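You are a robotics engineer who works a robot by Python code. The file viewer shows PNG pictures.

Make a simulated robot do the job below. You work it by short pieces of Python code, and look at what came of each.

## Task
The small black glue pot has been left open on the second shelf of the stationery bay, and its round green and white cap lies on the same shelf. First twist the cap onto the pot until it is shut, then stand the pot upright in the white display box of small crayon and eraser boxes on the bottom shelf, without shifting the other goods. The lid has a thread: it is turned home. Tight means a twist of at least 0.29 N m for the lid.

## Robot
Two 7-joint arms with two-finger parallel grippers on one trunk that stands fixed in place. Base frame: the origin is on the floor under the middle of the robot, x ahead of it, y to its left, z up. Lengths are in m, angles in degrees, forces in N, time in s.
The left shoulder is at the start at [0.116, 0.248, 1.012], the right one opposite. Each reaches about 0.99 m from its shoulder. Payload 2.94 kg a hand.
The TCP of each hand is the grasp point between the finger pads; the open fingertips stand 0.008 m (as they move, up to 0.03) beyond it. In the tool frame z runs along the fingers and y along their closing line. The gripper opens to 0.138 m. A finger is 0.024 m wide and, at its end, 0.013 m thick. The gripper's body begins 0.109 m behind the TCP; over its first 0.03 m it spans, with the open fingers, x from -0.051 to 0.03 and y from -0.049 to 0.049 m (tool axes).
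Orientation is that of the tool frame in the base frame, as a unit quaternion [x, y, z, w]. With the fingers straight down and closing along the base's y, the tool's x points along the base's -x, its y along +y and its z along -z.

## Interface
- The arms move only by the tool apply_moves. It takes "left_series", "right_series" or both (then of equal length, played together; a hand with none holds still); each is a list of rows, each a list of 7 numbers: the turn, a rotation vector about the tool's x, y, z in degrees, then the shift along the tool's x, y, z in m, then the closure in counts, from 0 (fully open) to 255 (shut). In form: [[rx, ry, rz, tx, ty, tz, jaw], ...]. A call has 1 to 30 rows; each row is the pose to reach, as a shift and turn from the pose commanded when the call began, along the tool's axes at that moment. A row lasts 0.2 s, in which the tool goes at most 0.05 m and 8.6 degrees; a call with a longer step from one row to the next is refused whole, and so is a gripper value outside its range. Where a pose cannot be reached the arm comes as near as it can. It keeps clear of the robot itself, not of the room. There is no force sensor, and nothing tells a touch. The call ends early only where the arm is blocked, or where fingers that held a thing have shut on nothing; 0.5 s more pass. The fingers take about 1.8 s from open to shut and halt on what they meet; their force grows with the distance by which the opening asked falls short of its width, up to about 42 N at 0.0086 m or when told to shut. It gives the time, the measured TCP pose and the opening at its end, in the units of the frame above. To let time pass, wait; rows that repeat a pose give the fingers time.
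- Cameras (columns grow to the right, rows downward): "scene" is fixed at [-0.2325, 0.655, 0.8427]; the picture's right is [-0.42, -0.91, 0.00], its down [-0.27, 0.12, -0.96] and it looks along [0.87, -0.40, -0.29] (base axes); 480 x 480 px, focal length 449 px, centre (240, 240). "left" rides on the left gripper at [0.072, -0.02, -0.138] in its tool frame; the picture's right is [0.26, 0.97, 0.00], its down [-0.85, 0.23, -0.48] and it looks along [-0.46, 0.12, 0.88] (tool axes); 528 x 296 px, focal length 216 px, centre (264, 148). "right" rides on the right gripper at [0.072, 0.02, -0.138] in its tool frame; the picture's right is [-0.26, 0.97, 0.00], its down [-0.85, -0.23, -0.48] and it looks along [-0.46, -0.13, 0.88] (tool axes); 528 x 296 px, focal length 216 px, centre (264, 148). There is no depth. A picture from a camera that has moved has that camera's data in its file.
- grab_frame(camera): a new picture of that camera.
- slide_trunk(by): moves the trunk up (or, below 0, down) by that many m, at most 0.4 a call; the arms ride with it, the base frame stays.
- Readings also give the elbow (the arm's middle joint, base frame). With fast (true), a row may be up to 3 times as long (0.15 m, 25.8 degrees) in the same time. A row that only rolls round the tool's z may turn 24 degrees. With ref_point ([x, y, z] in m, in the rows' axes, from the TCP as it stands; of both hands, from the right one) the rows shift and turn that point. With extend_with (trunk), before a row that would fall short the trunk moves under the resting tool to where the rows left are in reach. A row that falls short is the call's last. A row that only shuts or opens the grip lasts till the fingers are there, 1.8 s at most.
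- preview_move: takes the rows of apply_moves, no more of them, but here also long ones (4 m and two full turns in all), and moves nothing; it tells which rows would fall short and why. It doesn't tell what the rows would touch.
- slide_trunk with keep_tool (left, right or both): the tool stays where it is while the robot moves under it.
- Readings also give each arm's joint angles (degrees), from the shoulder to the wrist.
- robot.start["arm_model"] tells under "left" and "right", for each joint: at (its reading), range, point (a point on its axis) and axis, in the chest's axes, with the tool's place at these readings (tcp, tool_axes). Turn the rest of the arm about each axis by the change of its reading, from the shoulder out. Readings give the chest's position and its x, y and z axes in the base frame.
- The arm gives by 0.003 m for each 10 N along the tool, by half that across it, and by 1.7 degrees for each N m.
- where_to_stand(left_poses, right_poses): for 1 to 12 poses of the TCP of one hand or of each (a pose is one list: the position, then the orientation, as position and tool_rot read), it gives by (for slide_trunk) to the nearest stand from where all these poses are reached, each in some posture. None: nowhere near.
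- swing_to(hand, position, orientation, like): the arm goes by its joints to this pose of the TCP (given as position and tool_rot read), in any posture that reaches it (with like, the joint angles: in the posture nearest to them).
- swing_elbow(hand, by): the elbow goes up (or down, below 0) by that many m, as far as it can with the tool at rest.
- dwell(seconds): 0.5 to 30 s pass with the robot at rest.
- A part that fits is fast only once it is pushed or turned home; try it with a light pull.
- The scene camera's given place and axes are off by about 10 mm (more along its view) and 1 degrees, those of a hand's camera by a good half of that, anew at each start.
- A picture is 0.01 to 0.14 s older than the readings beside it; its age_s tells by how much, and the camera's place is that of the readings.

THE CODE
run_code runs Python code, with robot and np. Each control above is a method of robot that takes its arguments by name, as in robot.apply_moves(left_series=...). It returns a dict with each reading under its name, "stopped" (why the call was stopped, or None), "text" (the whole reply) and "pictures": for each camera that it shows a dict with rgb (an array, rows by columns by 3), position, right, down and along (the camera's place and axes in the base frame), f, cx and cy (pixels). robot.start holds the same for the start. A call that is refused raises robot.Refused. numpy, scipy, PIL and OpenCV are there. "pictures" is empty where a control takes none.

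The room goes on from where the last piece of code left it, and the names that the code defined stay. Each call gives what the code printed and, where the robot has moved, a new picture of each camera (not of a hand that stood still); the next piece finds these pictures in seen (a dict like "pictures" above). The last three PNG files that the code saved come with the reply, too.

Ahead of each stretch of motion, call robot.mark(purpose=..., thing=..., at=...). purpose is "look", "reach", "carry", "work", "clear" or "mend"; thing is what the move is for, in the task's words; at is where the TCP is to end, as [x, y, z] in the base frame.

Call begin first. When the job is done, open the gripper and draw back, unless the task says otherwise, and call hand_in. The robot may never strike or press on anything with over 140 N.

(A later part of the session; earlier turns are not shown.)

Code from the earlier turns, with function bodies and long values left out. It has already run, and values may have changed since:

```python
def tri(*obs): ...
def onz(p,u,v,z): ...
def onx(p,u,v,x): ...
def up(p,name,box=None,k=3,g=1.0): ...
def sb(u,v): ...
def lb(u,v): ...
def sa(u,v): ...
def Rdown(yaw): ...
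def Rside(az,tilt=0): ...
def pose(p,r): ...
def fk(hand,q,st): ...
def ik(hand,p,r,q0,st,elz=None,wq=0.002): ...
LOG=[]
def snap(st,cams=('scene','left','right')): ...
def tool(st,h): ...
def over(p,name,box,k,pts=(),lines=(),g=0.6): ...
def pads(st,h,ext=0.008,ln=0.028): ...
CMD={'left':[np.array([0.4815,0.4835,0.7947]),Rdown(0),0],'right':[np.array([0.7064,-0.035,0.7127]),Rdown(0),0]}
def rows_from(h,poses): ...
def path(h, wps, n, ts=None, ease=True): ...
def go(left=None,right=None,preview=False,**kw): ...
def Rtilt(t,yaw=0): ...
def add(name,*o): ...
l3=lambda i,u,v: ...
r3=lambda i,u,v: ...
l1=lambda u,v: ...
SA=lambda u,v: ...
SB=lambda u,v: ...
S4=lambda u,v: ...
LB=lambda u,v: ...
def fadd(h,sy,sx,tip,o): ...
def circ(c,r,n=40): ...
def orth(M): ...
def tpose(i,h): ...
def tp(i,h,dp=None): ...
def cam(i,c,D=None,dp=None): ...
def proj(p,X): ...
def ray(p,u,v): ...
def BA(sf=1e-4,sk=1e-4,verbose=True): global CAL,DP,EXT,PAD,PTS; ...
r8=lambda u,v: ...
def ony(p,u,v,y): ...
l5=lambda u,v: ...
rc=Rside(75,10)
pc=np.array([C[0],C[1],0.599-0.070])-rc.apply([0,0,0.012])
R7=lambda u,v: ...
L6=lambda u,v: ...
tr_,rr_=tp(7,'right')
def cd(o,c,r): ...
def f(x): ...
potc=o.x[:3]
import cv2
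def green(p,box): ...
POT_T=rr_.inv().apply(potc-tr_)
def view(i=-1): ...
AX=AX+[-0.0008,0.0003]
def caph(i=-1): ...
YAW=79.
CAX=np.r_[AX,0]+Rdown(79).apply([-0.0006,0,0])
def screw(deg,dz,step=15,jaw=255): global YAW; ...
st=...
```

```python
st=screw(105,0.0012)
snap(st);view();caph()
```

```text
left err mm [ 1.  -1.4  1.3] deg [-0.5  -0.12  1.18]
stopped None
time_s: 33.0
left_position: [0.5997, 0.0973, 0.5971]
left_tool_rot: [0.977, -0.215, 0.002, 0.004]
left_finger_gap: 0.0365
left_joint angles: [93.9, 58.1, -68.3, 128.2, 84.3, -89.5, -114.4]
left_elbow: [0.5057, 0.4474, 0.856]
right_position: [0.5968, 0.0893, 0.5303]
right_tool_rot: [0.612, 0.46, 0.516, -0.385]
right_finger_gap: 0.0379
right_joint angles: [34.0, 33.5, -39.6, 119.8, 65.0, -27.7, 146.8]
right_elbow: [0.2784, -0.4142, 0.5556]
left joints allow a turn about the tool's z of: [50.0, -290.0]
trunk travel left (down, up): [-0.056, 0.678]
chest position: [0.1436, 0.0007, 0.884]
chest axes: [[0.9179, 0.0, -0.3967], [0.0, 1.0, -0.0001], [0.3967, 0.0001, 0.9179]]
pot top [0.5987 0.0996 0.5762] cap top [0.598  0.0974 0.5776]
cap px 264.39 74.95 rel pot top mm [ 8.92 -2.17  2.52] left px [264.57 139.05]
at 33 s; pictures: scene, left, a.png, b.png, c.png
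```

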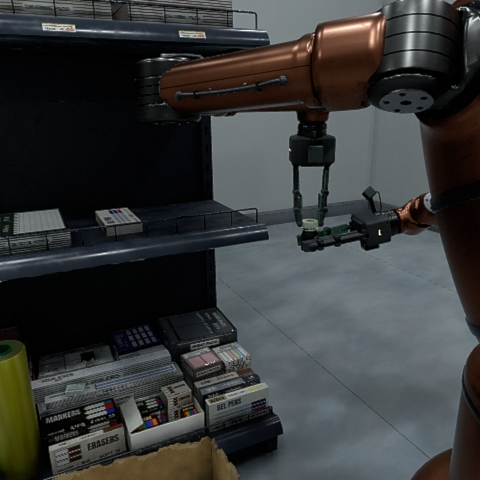

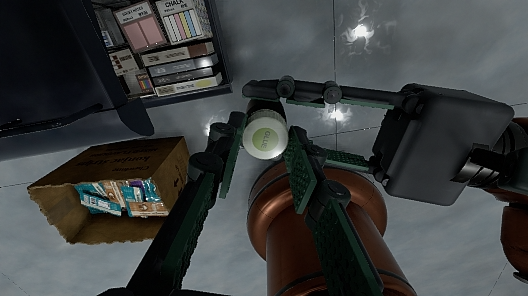

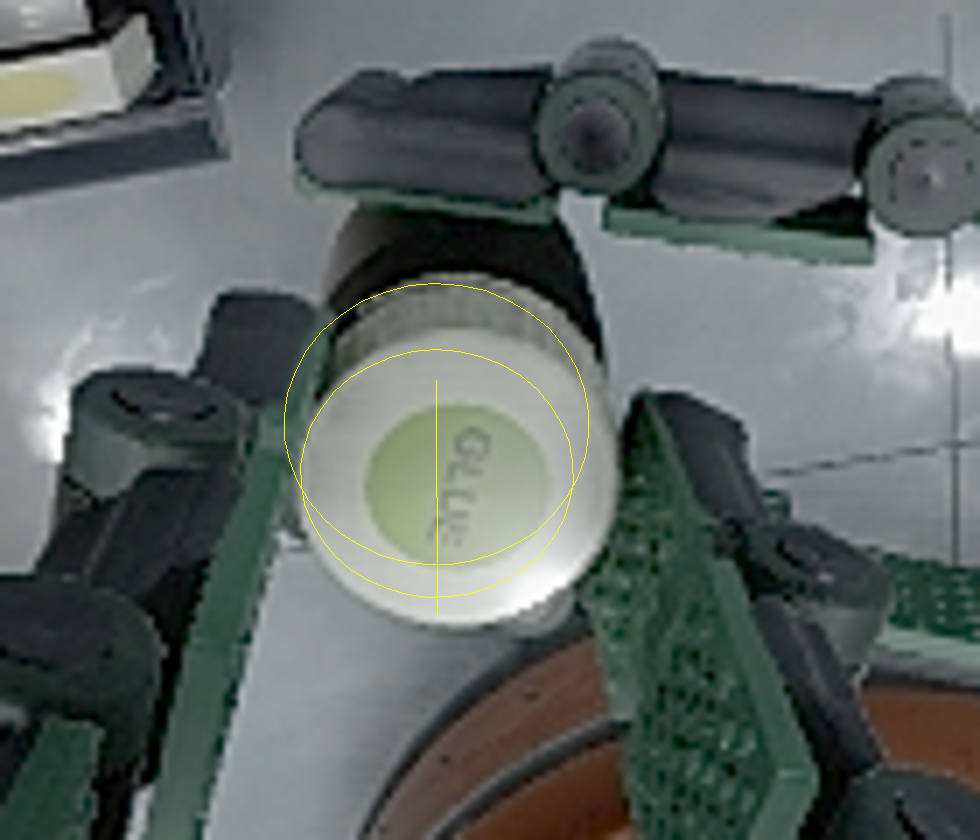

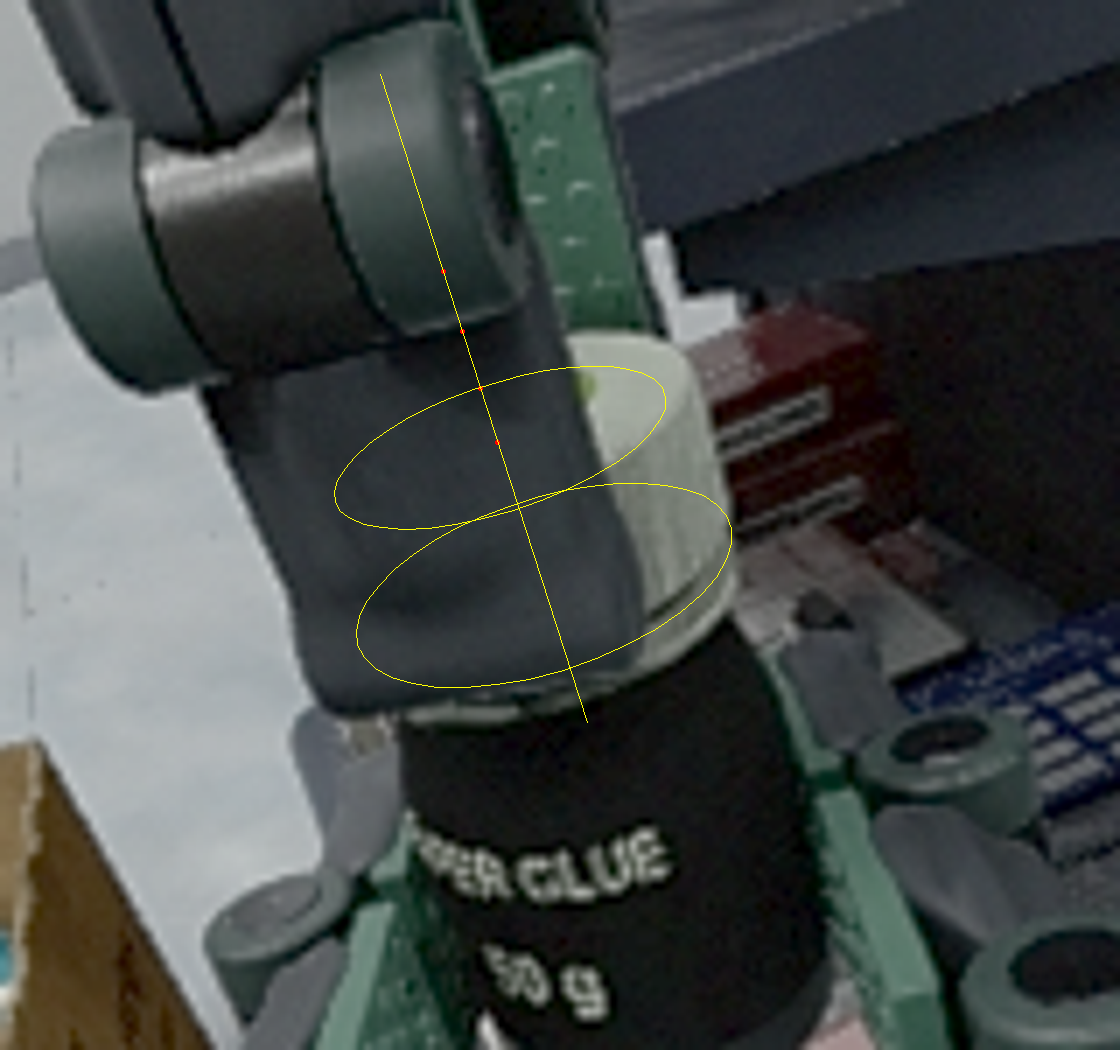

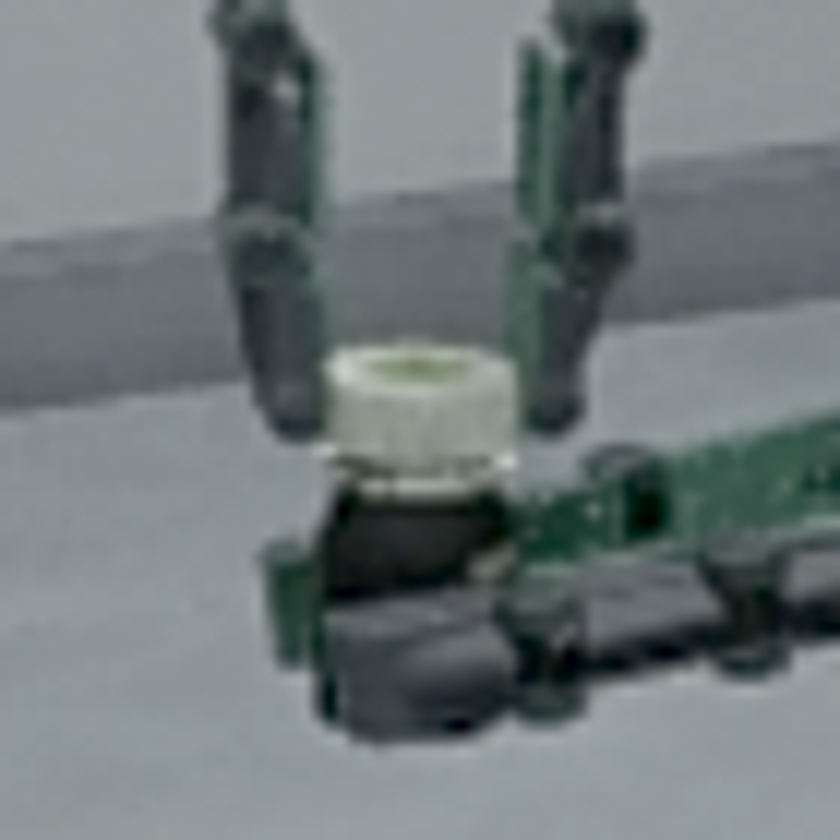

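```python
print('right twist',(tp(len(LOG)-1,'right')[1]*tp(8,'right')[1].inv()).as_rotvec(degrees=True))
print('left twist',(tp(len(LOG)-1,'left')[1]*CMD['left'][1].inv()).as_rotvec(degrees=True))
over(cam(-1,'right'),'a.png',(180,20,340,170),7)
p=CMD['left'][0]+[0,0,0.005]
robot.mark(purpose='work',thing='green and white cap, light pull to check',at=[float(v) for v in p])
st=go(path('left',[(p,CMD['left'][1],255)],2));snap(st)
over(cam(-1,'right'),'b.png',(180,20,340,170),7)
over(cam(-1,'scene'),'c.png',(275,190,345,260),12)
```

```text
right twist [ 0.0317 -0.1737 -1.4497]
left twist [-0.4866 -0.1233  1.0788]
left err mm [ 0.  -1.7 -0.8] deg [-0.25 -0.06  0.93]
stopped None
time_s: 33.7
left_position: [0.5987, 0.097, 0.6]
left_tool_rot: [0.976, -0.217, 0.001, 0.002]
left_finger_gap: 0.0365
left_joint angles: [94.1, 58.3, -68.1, 128.2, 84.6, -89.6, -114.5]
left_elbow: [0.5018, 0.445, 0.857]
right_position: [0.5961, 0.0901, 0.5326]
right_tool_rot: [0.611, 0.459, 0.517, -0.386]
right_finger_gap: 0.0379
right_joint angles: [34.2, 33.6, -39.6, 119.9, 65.3, -27.6, 146.7]
right_elbow: [0.2835, -0.4156, 0.5575]
left joints allow a turn about the tool's z of: [50.0, -290.0]
trunk travel left (down, up): [-0.056, 0.678]
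chest position: [0.1436, 0.0006, 0.884]
chest axes: [[0.9179, 0.0, -0.3967], [0.0, 1.0, 0.0], [0.3967, 0.0, 0.9179]]
at 34 s; pictures: scene, a.png, b.png, c.png
```

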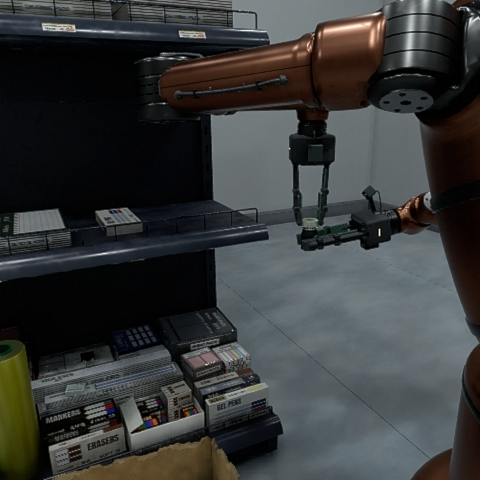

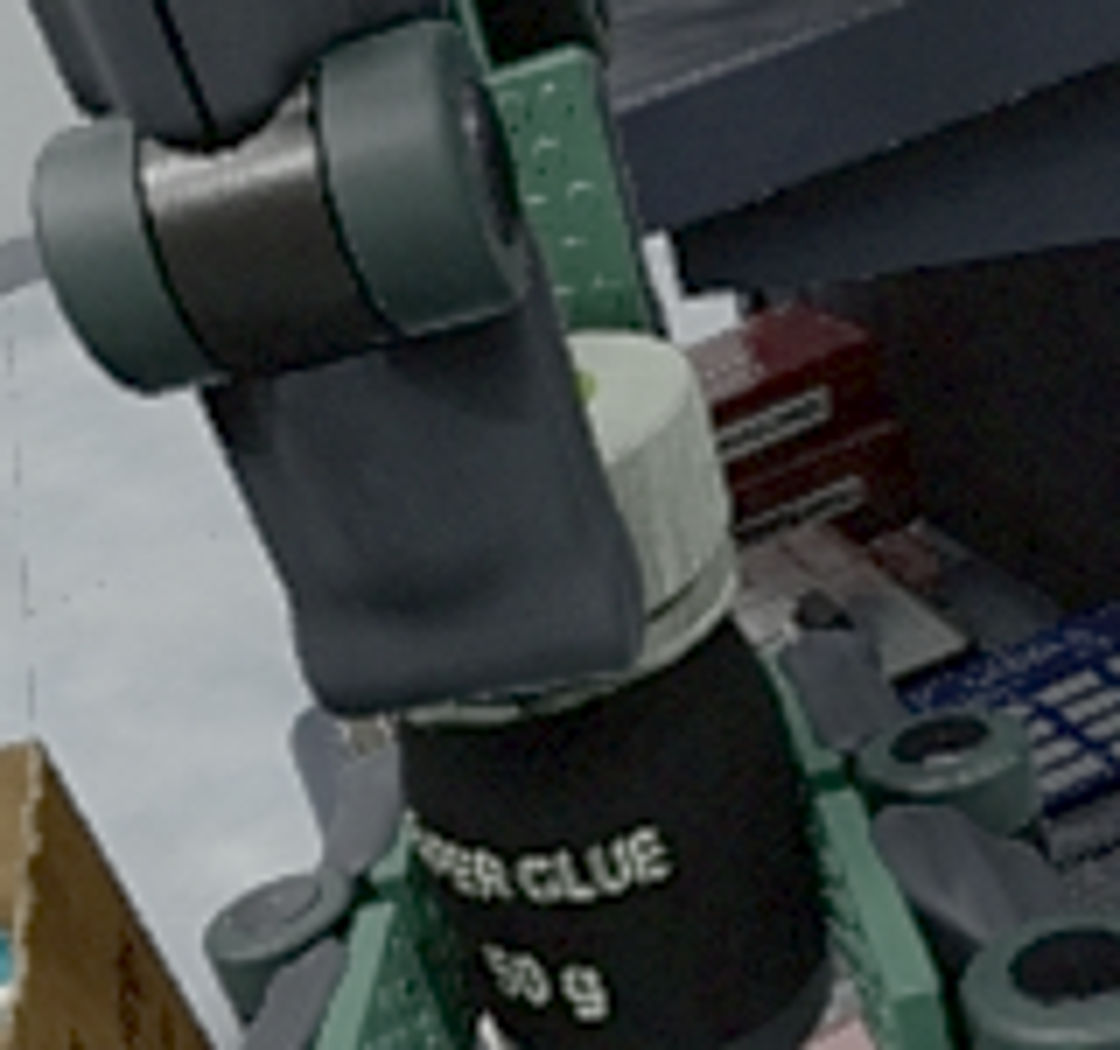

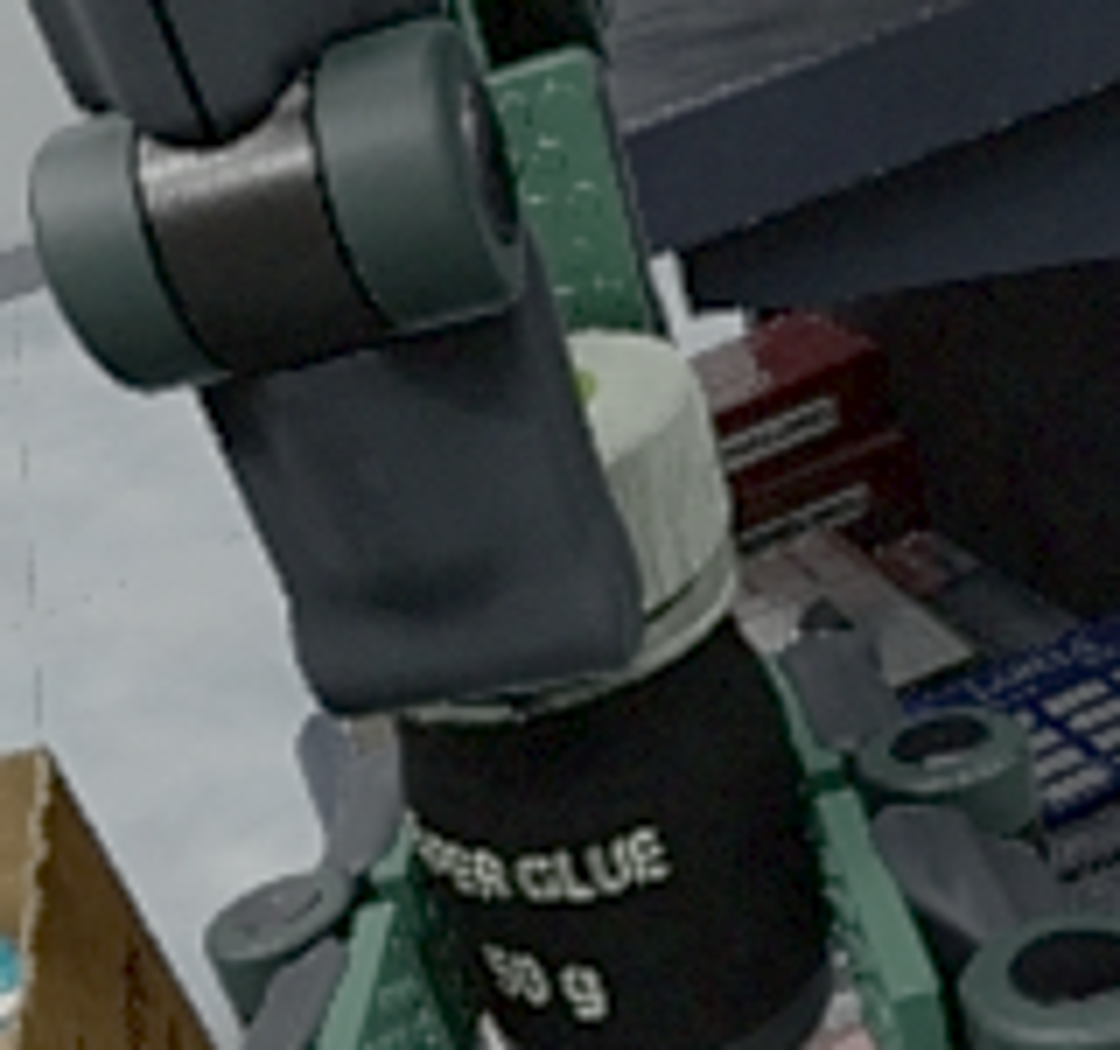

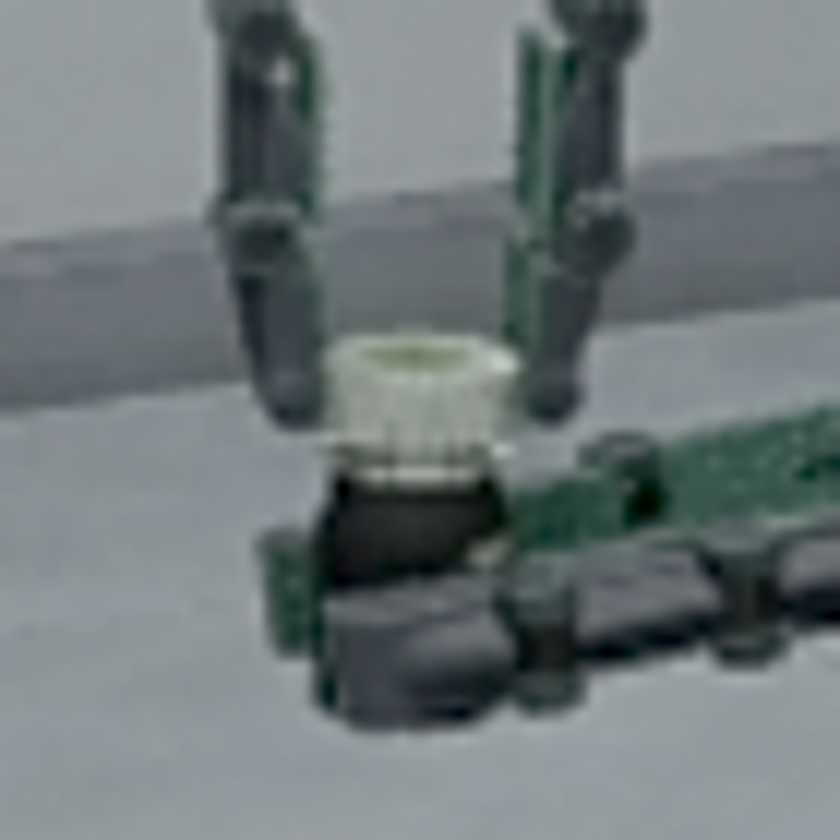

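```python
over(cam(1,'left'),'a.png',(215,65,290,130),16,g=0.7)
over(cam(2,'right'),'b.png',(240,160,310,230),16,g=0.6)
over(cam(0,'scene'),'c.png',(105,370,215,460),12,g=0.7)
```

```text
at 34 s; pictures: a.png, b.png, c.png
```

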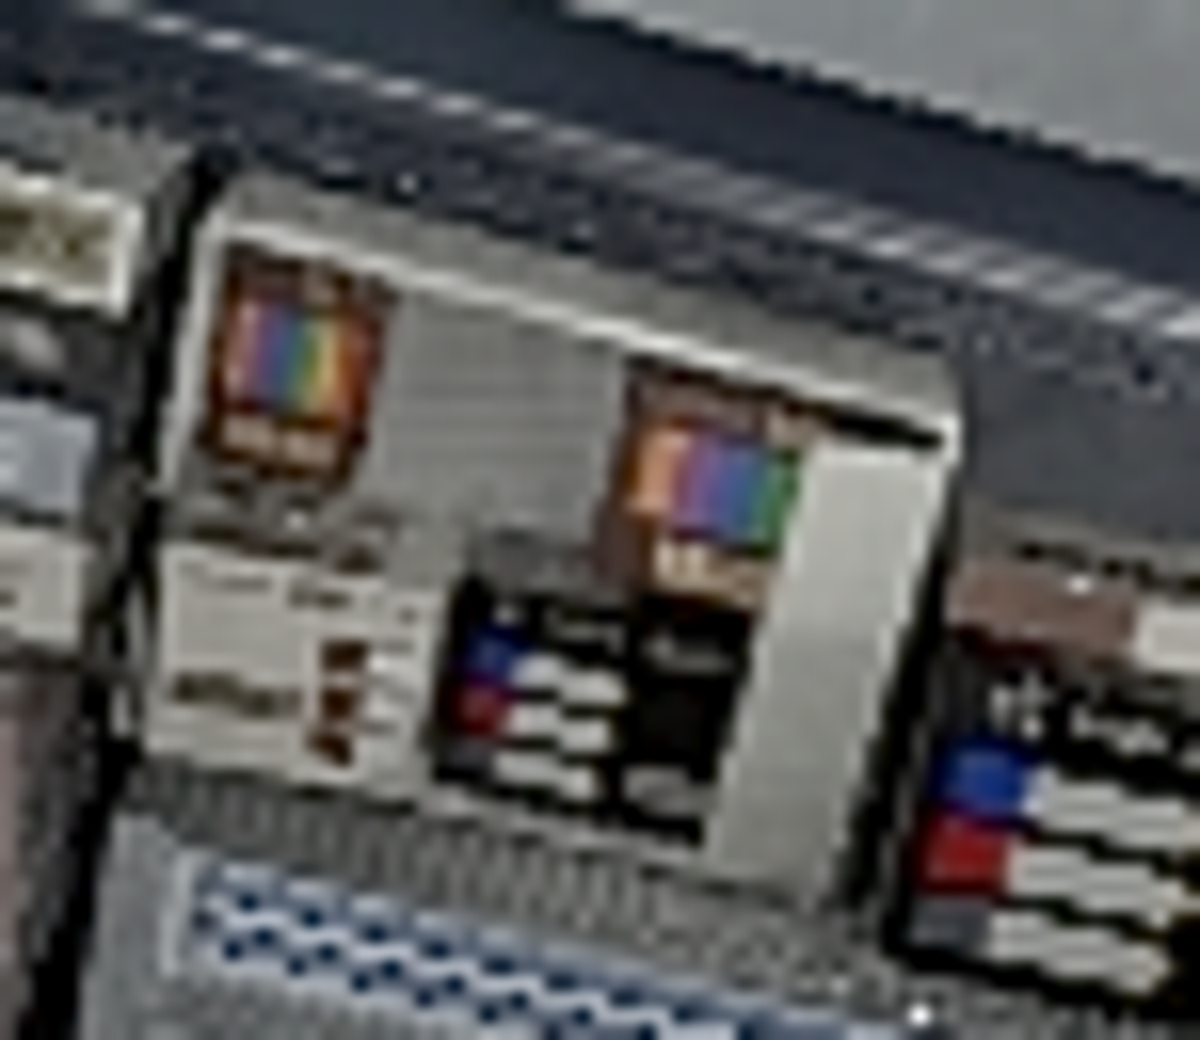

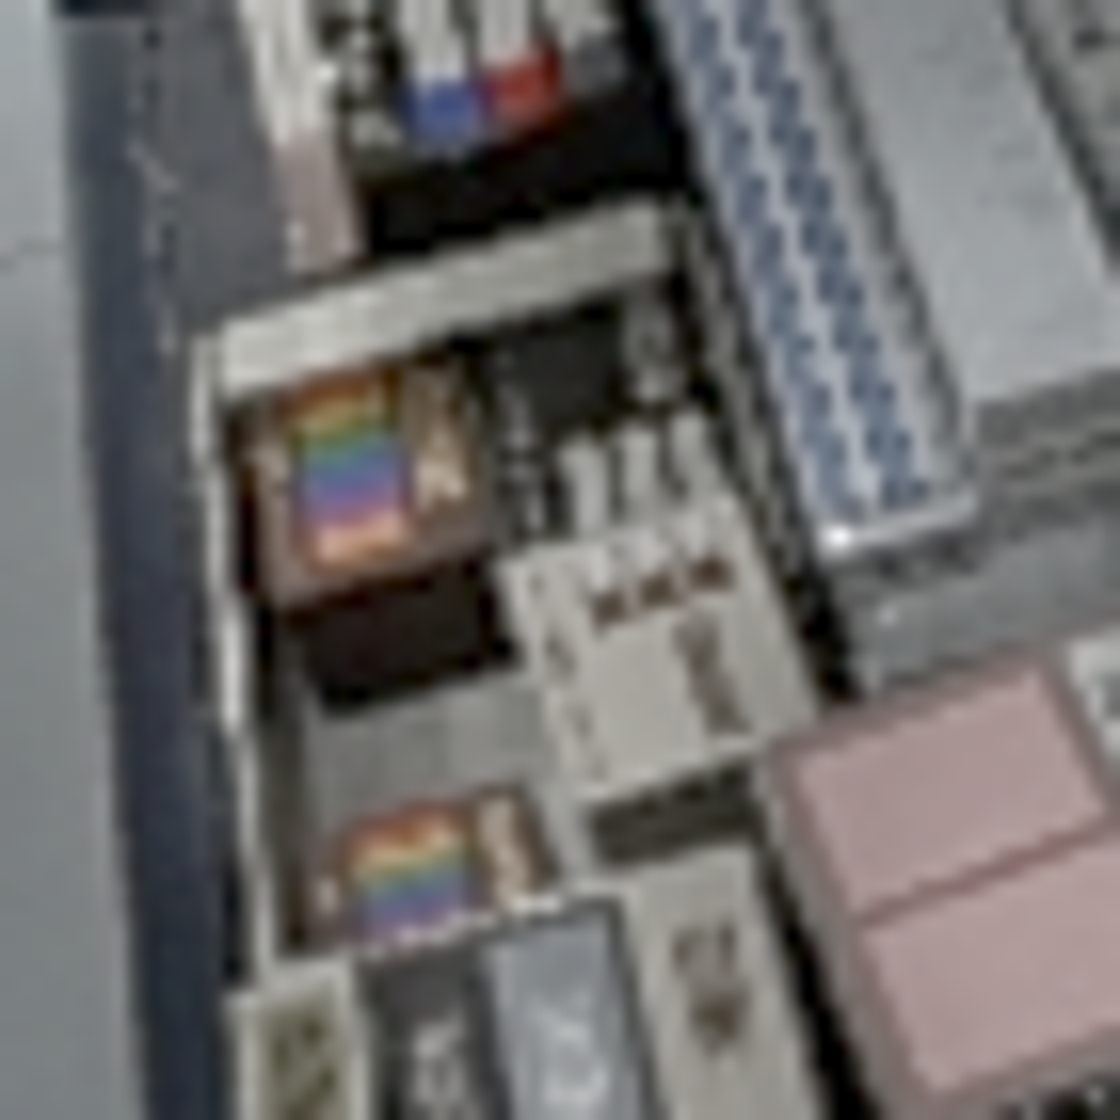

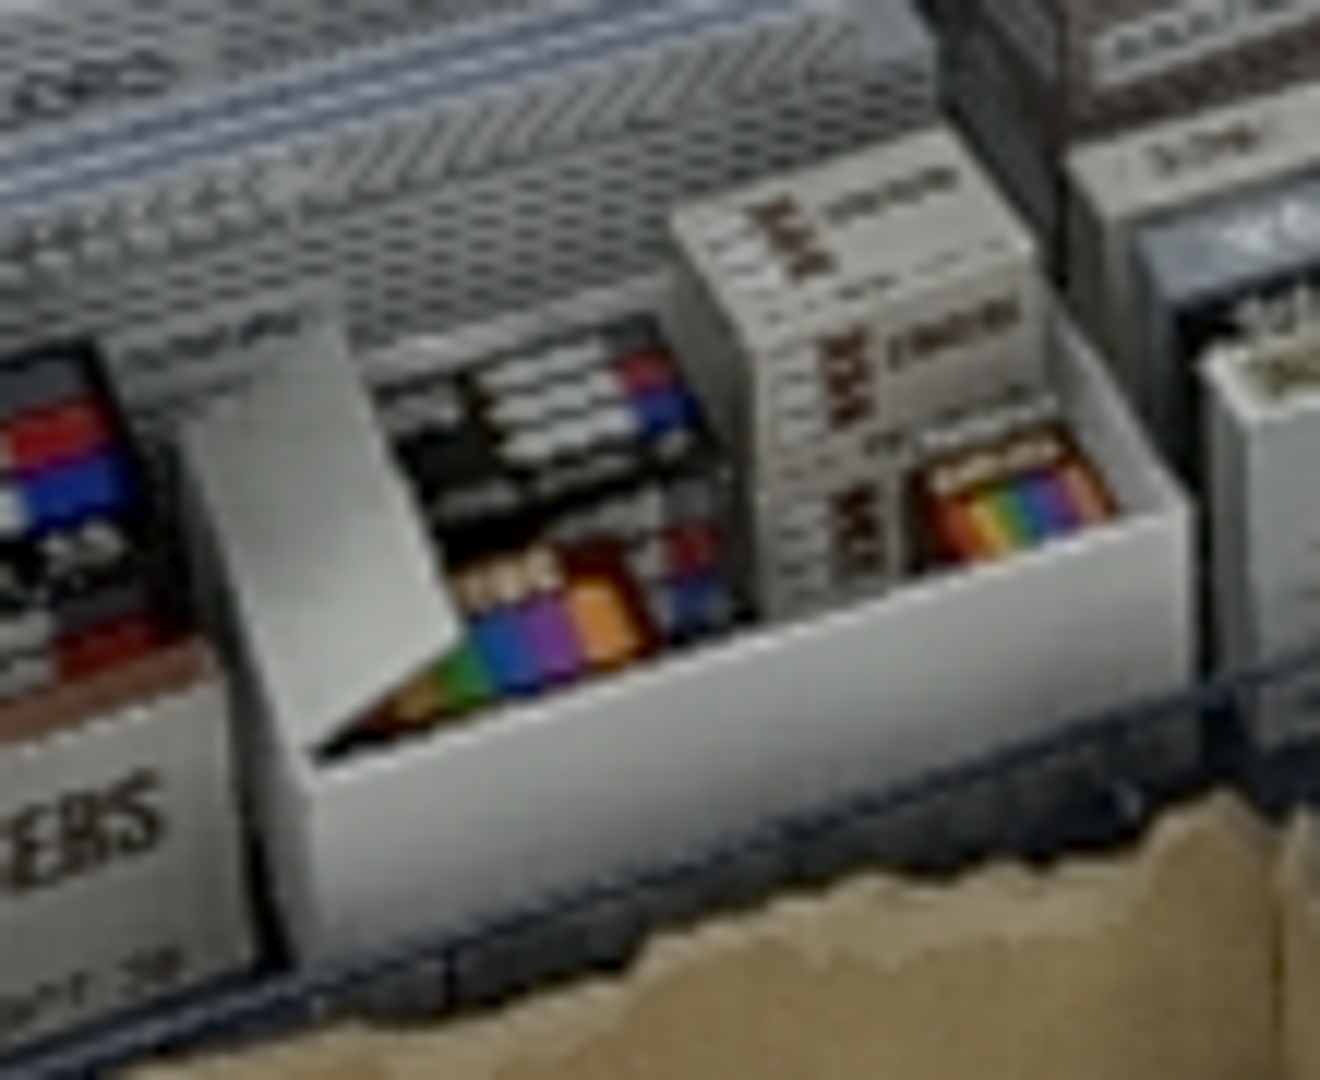

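```python
A=lambda u,v:(1,'left',215+u/16,65+v/16);B=lambda u,v:(2,'right',240+u/16,160+v/16);Cc=lambda u,v:(0,'scene',105+u/12,370+v/12)
add('boxFR',A(208,222));
add('erFL',A(455,592),B(495,565),Cc(750,345));add('erFR',A(165,540),B(580,808),Cc(1035,245));add('erBL',A(425,795),B(730,495),Cc(668,208));add('erBR',A(140,745),B(820,725),Cc(945,128))
add('crR_BL',A(350,485),B(522,783),Cc(905,462));add('crL_BR',A(600,580),B(490,548),Cc(615,530));add('crL_FR',A(635,385),B(275,612))
add('flapF',A(812,445),B(218,400),Cc(462,642));add('mkBR',A(430,775),Cc(652,315));add('mkFR',A(468,580),Cc(730,462))
BA()
X=PTS['crL_FR'];print('floor',ony(cam(2,'right'),*B(320,722)[2:],X[1]))
print('front bottom',onx(cam(0,'scene'),*Cc(1195,775)[2:],PTS['boxFR'][0]),onx(cam(0,'scene'),*Cc(1255,752)[2:],PTS['boxFR'][0]))
print('carton',tri((cam(0,'scene'),207.5,436),(cam(1,'left'),767/3,60/3)),onz(cam(1,'left'),1100/3,195/3,0.27))
```

```text
scene [-0.0123  0.0003 -0.0134] [-0.2197  0.4183  0.6655] [-0.  0.]
left [-0.0008 -0.0001  0.0061] [ 0.5868 -0.0329  0.0645] [-0. -0.]
right [-0.0042 -0.0013  0.0035] [-0.1811 -0.1705  0.286 ] [0. 0.]
pad 0.03362956838619323 0.0006662230654059162 0.011730823754271947 {0.07: np.float64(0.026498206864469787), 0.14: np.float64(0.007932016730810622)} cost 52.1782661477363
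back [0.934  0.203  0.5756]
boxFL [0.5788 0.5473 0.1681]
boxFR [0.5788 0.3798 0.1648]
cap [0.7092 0.4101 0.5908]
chalk [0.7118 0.2414 0.2075]
crL_BR [0.634  0.4781 0.1546]
crL_FR [0.5884 0.4759 0.1581]
crR_BL [0.6301 0.4203 0.1528]
erBL [0.6858 0.4503 0.1843]
erBR [0.6901 0.3904 0.1834]
erFL [0.6374 0.4482 0.1844]
erFR [0.6434 0.3871 0.184 ]
flapF [0.5861 0.517  0.1787]
gBL [0.8482 0.5387 0.5965]
gBR [0.8468 0.4627 0.598 ]
gFL [0.693  0.5385 0.5959]
gFR [0.6925 0.4629 0.5972]
gpTR [0.5786 0.2121 0.1788]
mkBR [0.6895 0.4534 0.158 ]
mkFR [0.6433 0.4513 0.1541]
pink [0.7111 0.3301 0.2144]
post1 [0.6464 0.2094 0.5761]
post2 [0.6438 0.2747 0.5787]
post3 [0.6446 0.3377 0.577 ]
post5 [0.6442 0.4641 0.5763]
pot [0.7105 0.2347 0.6444]
railtop [0.645  0.2119 0.6091]
roll [0.644  0.7618 0.3939]
rms 0.6838968244304032
  big ('post2', 2, 'right', 227.33333333333334, 118.33333333333333) [-1.9482 -1.6615]
  big ('post2', 5, 'right', 205.71428571428572, 147.42857142857144) [0.5773 3.8354]
  big ('left', -1, -1, 1, 1, 'left', 168.4, 138.0) [-1.4273 -2.0214]
  big ('left', -1, 1, 0, 1, 'left', 144.0, 122.6) [0.895  1.9598]
  big ('left', 1, -1, 0, 1, 'left', 365.6, 207.0) [-1.8155  1.7494]
  big ('right', 1, 1, 0, 1, 'right', 391.6, 121.0) [-0.9574  2.9519]
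floor [0.5859 0.4759 0.1186]
front bottom [0.5788 0.3807 0.1031] [0.5788 0.3682 0.1037]
carton (array([0.3909, 0.4378, 0.2678]), [0.004065693858516287, 0.00406569385851638]) [0.4145 0.7671 0.27  ]
at 34 s; pictures: none, as the robot has not moved
```

```python
pb=pc-rc.apply([0,0,0.03]);pe=np.array([0.585,-0.07,0.555])
robot.mark(purpose='clear',thing='black glue pot',at=[float(v) for v in pe])
rp=[(pc,rc,150)]
keep=CMD['right'][2];CMD['right'][2]=150
rp+=path('right',[(pb,rc,135),(pe,rc,120)],8);CMD['right'][2]=keep
st=go(right=rp);snap(st)
PB=0.0908
lw=[([0.56,0.10,0.45],Rtilt(7,-196),255),([0.535,0.20,0.335],Rtilt(13,-186),255),([0.545,0.38,0.305],Rtilt(15,-180),255),([0.555,0.4485,0.295],Rtilt(15,-180),255)]
lpth=path('left',lw,24)
q=np.array(st['left_joint angles'])
for p,r,j in lpth[1::2]:
    q,err,pts=ik('left',p,r,q,st);print(q.round(),'bottom',p+r.apply([0,0,PB]),'cam',p+r.apply([.09,-.02,-.15]),'wrist',pts[5],'elbow',pts[3])
print(go(lpth,preview=True)['text'])
over(cam(-1,'scene'),'c.png',(275,190,345,260),12)
over(cam(-1,'right'),'b.png',(190,0,330,110),8)
```

```text
right err mm [-1.8 -1.   0.1] deg [-0.01 -0.01 -0.28]
stopped None
time_s: 36.5
left_position: [0.5978, 0.0997, 0.6021]
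left_tool_rot: [0.974, -0.226, 0.001, 0.0]
left_finger_gap: 0.0365
left_joint angles: [94.3, 58.3, -68.1, 128.3, 84.8, -90.0, -115.5]
left_elbow: [0.5029, 0.4452, 0.8606]
right_position: [0.5832, -0.071, 0.5551]
right_tool_rot: [0.609, 0.465, 0.511, -0.39]
right_finger_gap: 0.0712
right_joint angles: [24.3, 53.8, -21.1, 125.0, 107.7, -32.6, 119.4]
right_elbow: [0.2323, -0.5318, 0.6351]
right joints allow a turn about the tool's z of: [90.0, -290.0]
trunk travel left (down, up): [-0.056, 0.678]
chest position: [0.1436, 0.0005, 0.884]
chest axes: [[0.9179, 0.0001, -0.3967], [0.0, 1.0, 0.0001], [0.3967, -0.0001, 0.9179]]
[  91.   58.  -71.  130.   79.  -88. -112.] bottom [0.5925 0.0986 0.4792] cam [0.6773 0.0805 0.722 ] wrist [0.5845 0.099  0.8269] elbow [0.5013 0.4479 0.8411]
[  87.   57.  -74.  131.   71.  -86. -107.] bottom [0.5848 0.0987 0.44  ] cam [0.663  0.0848 0.6853] wrist [0.5663 0.0995 0.7873] elbow [0.4949 0.4499 0.8148]
[  82.   55.  -78.  131.   61.  -85. -103.] bottom [0.5769 0.0992 0.3959] cam [0.6466 0.0899 0.644 ] wrist [0.5456 0.0998 0.7423] elbow [0.4854 0.4506 0.7833]
[ 77.  53. -81. 130.  50. -83. -98.] bottom [0.5695 0.101  0.3504] cam [0.6297 0.0967 0.6011] wrist [0.5245 0.101  0.6953] elbow [0.472  0.4506 0.7501]
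[ 70.  55. -85. 129.  39. -79. -95.] bottom [0.5608 0.1278 0.3004] cam [0.6115 0.1298 0.5532] wrist [0.5027 0.1284 0.6433] elbow [0.4421 0.4707 0.7242]
[ 62.  59. -86. 126.  30. -72. -93.] bottom [0.5551 0.1761 0.2581] cam [0.5954 0.1839 0.5127] wrist [0.4834 0.1764 0.5985] elbow [0.4032 0.503  0.7154]
[ 58.  65. -86. 125.  25. -66. -92.] bottom [0.5563 0.2248 0.2395] cam [0.5897 0.2369 0.4948] wrist [0.4761 0.2247 0.5779] elbow [0.3741 0.5314 0.7263]
[ 55.  71. -86. 123.  24. -58. -93.] bottom [0.5596 0.2797 0.2298] cam [0.5899 0.2947 0.4855] wrist [0.4758 0.2796 0.5674] elbow [0.3492 0.5574 0.7497]
[ 52.  76. -85. 120.  23. -50. -94.] bottom [0.5641 0.3346 0.2232] cam [0.5914 0.3524 0.4789] wrist [0.4769 0.3346 0.5598] elbow [0.3283 0.5764 0.7738]
[ 51.  80. -85. 116.  23. -43. -95.] bottom [0.5687 0.3822 0.217 ] cam [0.5933 0.4022 0.4729] wrist [0.4786 0.382  0.5529] elbow [0.3137 0.5875 0.7915]
[ 50.  82. -85. 113.  25. -37. -98.] bottom [0.5737 0.4201 0.2113] cam [0.5983 0.4401 0.4672] wrist [0.4837 0.42   0.5473] elbow [0.3073 0.5926 0.8033]
[  50.   83.  -86.  109.   27.  -33. -101.] bottom [0.5785 0.4485 0.2073] cam [0.6031 0.4685 0.4632] wrist [0.4885 0.4483 0.5432] elbow [0.3046 0.595  0.8102]
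every row is in reach
at 37 s; pictures: scene, right, c.png, b.png
```

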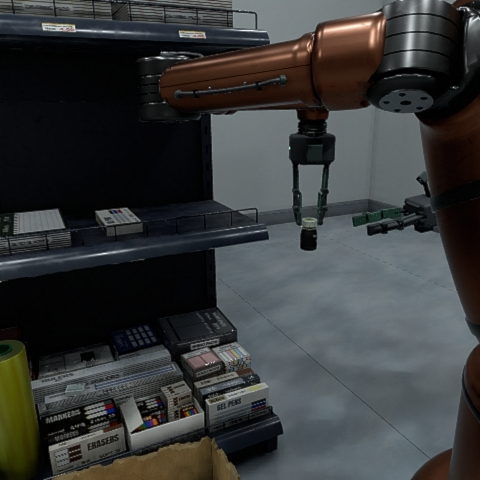

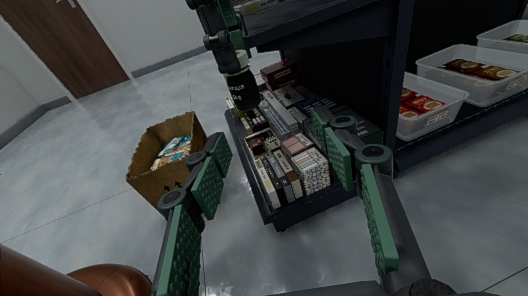

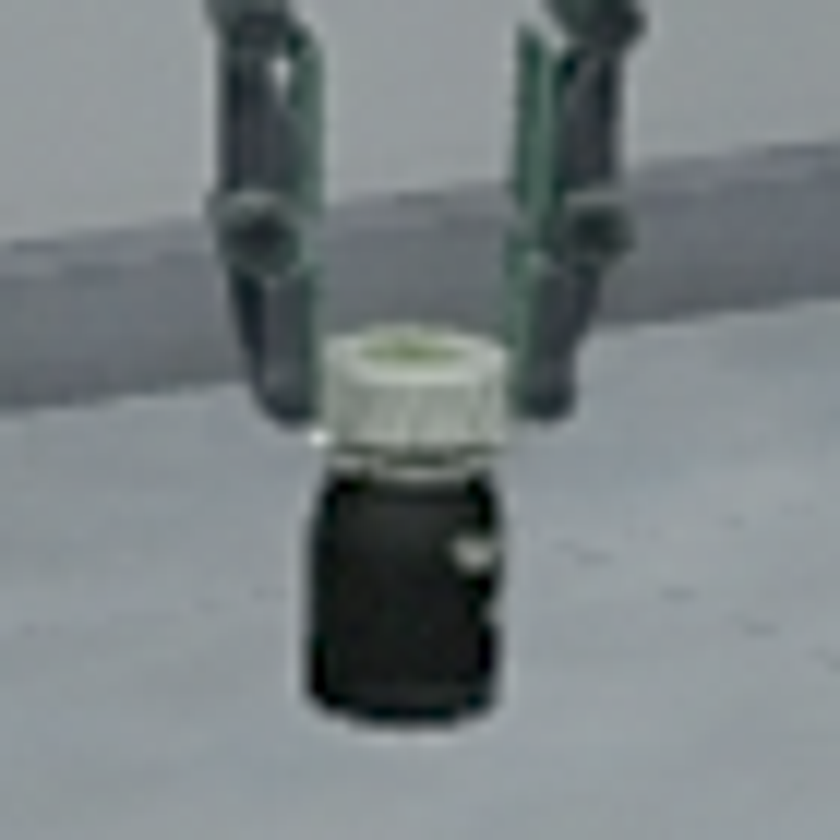

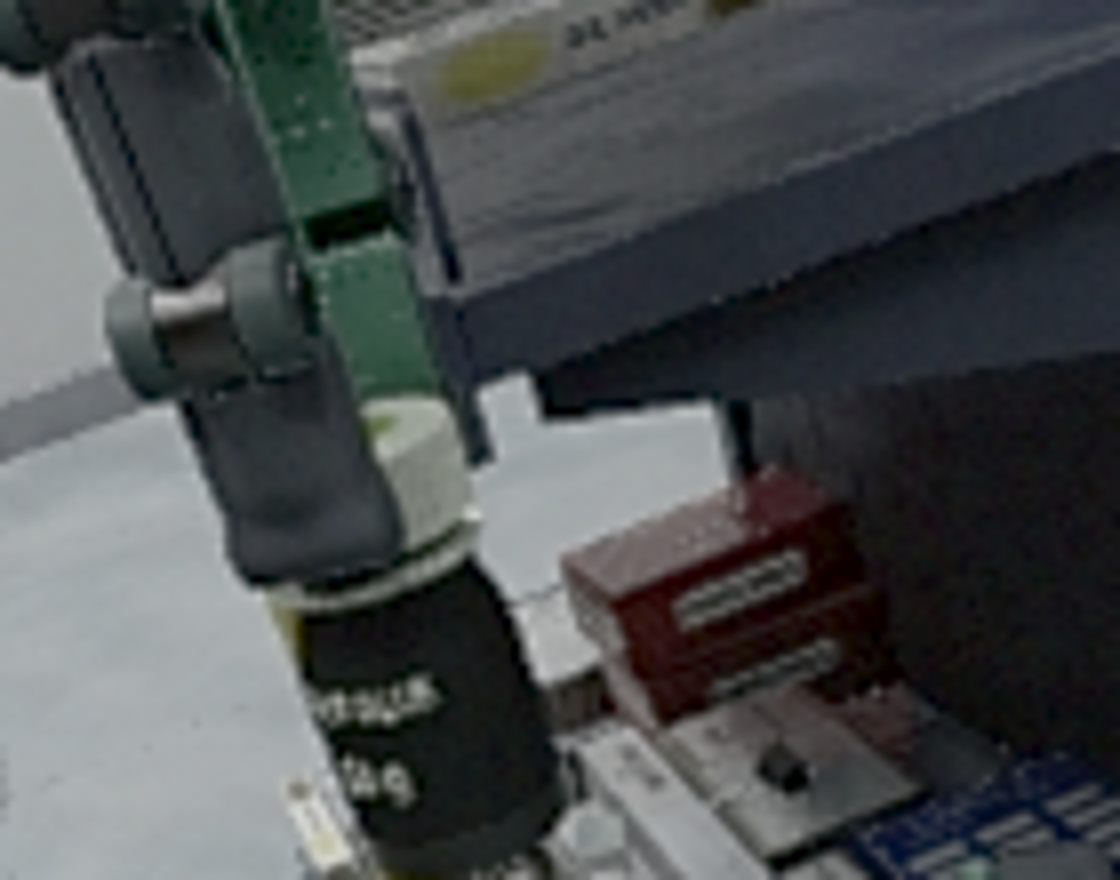

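```python
def boxd(X,lo,hi): return np.linalg.norm(np.maximum(0,np.maximum(np.array(lo)-X,X-np.array(hi))))
def clr(q):
    t,r,pts,ax=fk('left',q,st)
    sp=[(pts[5],.04)]+[(pts[4]+(pts[5]-pts[4])*u,.045) for u in np.linspace(-0.3,0.9,13)]+[(pts[3],.08),(t+r.apply([.08,-.02,-.148]),.025),(t+r.apply([0,0,-.14]),.06),(t+r.apply([0,0,.07]),.025),(t,.04)]
    return [round(min(boxd(X,*b)-rad for X,rad in sp),3) for b in(([.6,.204,.546],[.95,1.0,.61]),([.57,.204,0],[.95,1.0,.185]),([0.1,.43,0],[.42,.8,.29]))]
gap=np.array([0.610,0.4485])
for e in(0.58,0.62,0.66,0.70,0.75):
    q,err,pts=ik('left',[*gap,0.235],Rtilt(0,-180),[35,51,-31,85,48,-69,-150],st,e);print(e,q.round(),round(err,4),pts[3],clr(q))
pA,rA=np.array([0.53,0.13,0.34]),Rtilt(13,-188)
pB,rB=np.array([0.55,0.4485,0.305]),Rtilt(15,-180)
q=np.array(st['left_joint angles'])
l1p=path('left',[([0.56,0.10,0.46],Rtilt(7,-197),255),(pA,rA,255)],12)
for p,r,j in l1p:
    q,err,pts=ik('left',p,r,q,st);print(clr(q),end='')
qa=q;qb,err,pts=ik('left',pB,rB,[20,55,-20,105,40,-69,-140],st,0.61);print();print(qa.round(),qb.round())
for u in np.linspace(0,1,9):
    qq=qa+(qb-qa)*u;t,r,pts,_=fk('left',qq,st);print(t,r.apply([0,0,1]),pts[3],clr(qq))
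```

```text
0.58 [  30.   40.  -17.   83.   39.  -79. -163.] 0.0 [0.2647 0.4634 0.5806] [np.float64(0.007), np.float64(-0.025), np.float64(0.148)]
0.62 [  33.   49.  -30.   84.   48.  -72. -155.] 0.0 [0.2807 0.5028 0.6201] [np.float64(0.003), np.float64(-0.025), np.float64(0.148)]
0.66 [  38.   57.  -44.   85.   56.  -64. -149.] 0.0 [0.3039 0.5276 0.6597] [np.float64(0.0), np.float64(-0.025), np.float64(0.148)]
0.7 [  46.   63.  -59.   86.   62.  -56. -143.] 0.0 [0.3326 0.5407 0.6991] [np.float64(-0.005), np.float64(-0.025), np.float64(0.148)]
0.75 [  60.   68.  -83.   87.   68.  -44. -136.] 0.0 [0.3765 0.5405 0.748 ] [np.float64(-0.015), np.float64(-0.025), np.float64(0.148)]
[np.float64(0.065), np.float64(0.323), np.float64(0.413)][np.float64(0.066), np.float64(0.306), np.float64(0.403)][np.float64(0.066), np.float64(0.285), np.float64(0.39)][np.float64(0.061), np.float64(0.262), np.float64(0.378)][np.float64(0.056), np.float64(0.238), np.float64(0.365)][np.float64(0.057), np.float64(0.213), np.float64(0.354)][np.float64(0.061), np.float64(0.189), np.float64(0.344)][np.float64(0.063), np.float64(0.165), np.float64(0.331)][np.float64(0.064), np.float64(0.142), np.float64(0.316)][np.float64(0.056), np.float64(0.121), np.float64(0.302)][np.float64(0.055), np.float64(0.104), np.float64(0.291)][np.float64(0.057), np.float64(0.092), np.float64(0.283)]
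[ 64.  52. -88. 124.  27. -77. -89.] [   9.   46.  -11.  111.   33.  -70. -154.]
[0.53 0.13 0.34] [ 0.2249  0.     -0.9744] [0.4199 0.4678 0.689 ] [np.float64(0.057), np.float64(0.092), np.float64(0.283)]
[0.5431 0.1262 0.3391] [ 0.2159 -0.0533 -0.975 ] [0.3924 0.4741 0.6657] [np.float64(0.052), np.float64(0.094), np.float64(0.291)]
[0.5579 0.135  0.3374] [ 0.2144 -0.0939 -0.9722] [0.362  0.4807 0.6457] [np.float64(0.041), np.float64(0.088), np.float64(0.275)]
[0.5723 0.1571 0.334 ] [ 0.2193 -0.1198 -0.9683] [0.329  0.4872 0.6293] [np.float64(0.03), np.float64(0.073), np.float64(0.259)]
[0.5838 0.1926 0.3287] [ 0.229  -0.1298 -0.9647] [0.2938 0.4937 0.6168] [np.float64(0.032), np.float64(0.054), np.float64(0.247)]
[0.5897 0.2408 0.3217] [ 0.2407 -0.1229 -0.9628] [0.2567 0.4998 0.6084] [np.float64(0.032), np.float64(0.044), np.float64(0.215)]
[0.5875 0.3008 0.3142] [ 0.2517 -0.0987 -0.9628] [0.218  0.5054 0.6044] [np.float64(0.037), np.float64(0.037), np.float64(0.173)]
[0.5748 0.3708 0.3079] [ 0.2587 -0.0574 -0.9642] [0.1783 0.5102 0.605 ] [np.float64(0.051), np.float64(0.03), np.float64(0.127)]
[0.55   0.4485 0.305 ] [ 0.2588  0.     -0.9659] [0.138  0.5141 0.6103] [np.float64(0.053), np.float64(0.027), np.float64(0.091)]
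at 37 s; pictures: none, as the robot has not moved
```

```python
pB=np.array([0.56,0.4485,0.298])
lpth=path('left',[([0.56,0.10,0.455],Rtilt(7,-197),255),([0.53,0.165,0.33],Rtilt(13,-187),255),([0.54,0.37,0.307],Rtilt(15,-180),255),(pB,rB,255)],25)
print(go(lpth,preview=True)['text'])
robot.mark(purpose='carry',thing='glue pot, to the white display box',at=[0.610,0.4485,0.20])
st=go(lpth);snap(st);print(len(LOG)-1,clr(st['left_joint angles']))
bp=[PTS[k] for k in PTS if k[:2] in('bo','cr','er','fl','mk')]
over(cam(-1,'left'),'a.png',(130,20,400,200),5,bp)
over(cam(-1,'scene'),'c.png',(105,330,225,460),9,bp,g=0.7)
```

```text
every row is in reach
left err mm [-1.2  0.5 -0.5] deg [ 0.14 -0.06 -0.21]
stopped None
time_s: 42.1
left_position: [0.5588, 0.449, 0.2975]
left_tool_rot: [0.991, -0.002, 0.131, -0.001]
left_finger_gap: 0.0365
left_joint angles: [51.2, 83.3, -86.4, 109.4, 27.8, -33.2, -101.1]
left_elbow: [0.309, 0.5936, 0.8104]
right_position: [0.5834, -0.0712, 0.5555]
right_tool_rot: [0.609, 0.465, 0.511, -0.39]
right_finger_gap: 0.0712
right_joint angles: [24.2, 53.8, -21.1, 124.9, 107.8, -32.7, 119.4]
right_elbow: [0.2323, -0.5318, 0.6351]
left joints allow a turn about the tool's z of: [130.0, -360.0]
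trunk travel left (down, up): [-0.056, 0.678]
chest position: [0.1436, 0.0007, 0.884]
chest axes: [[0.918, 0.0, -0.3967], [0.0, 1.0, -0.0001], [0.3967, 0.0001, 0.918]]
14 [np.float64(0.059), np.float64(0.02), np.float64(0.1)]
at 42 s; pictures: scene, left, a.png, c.png
```

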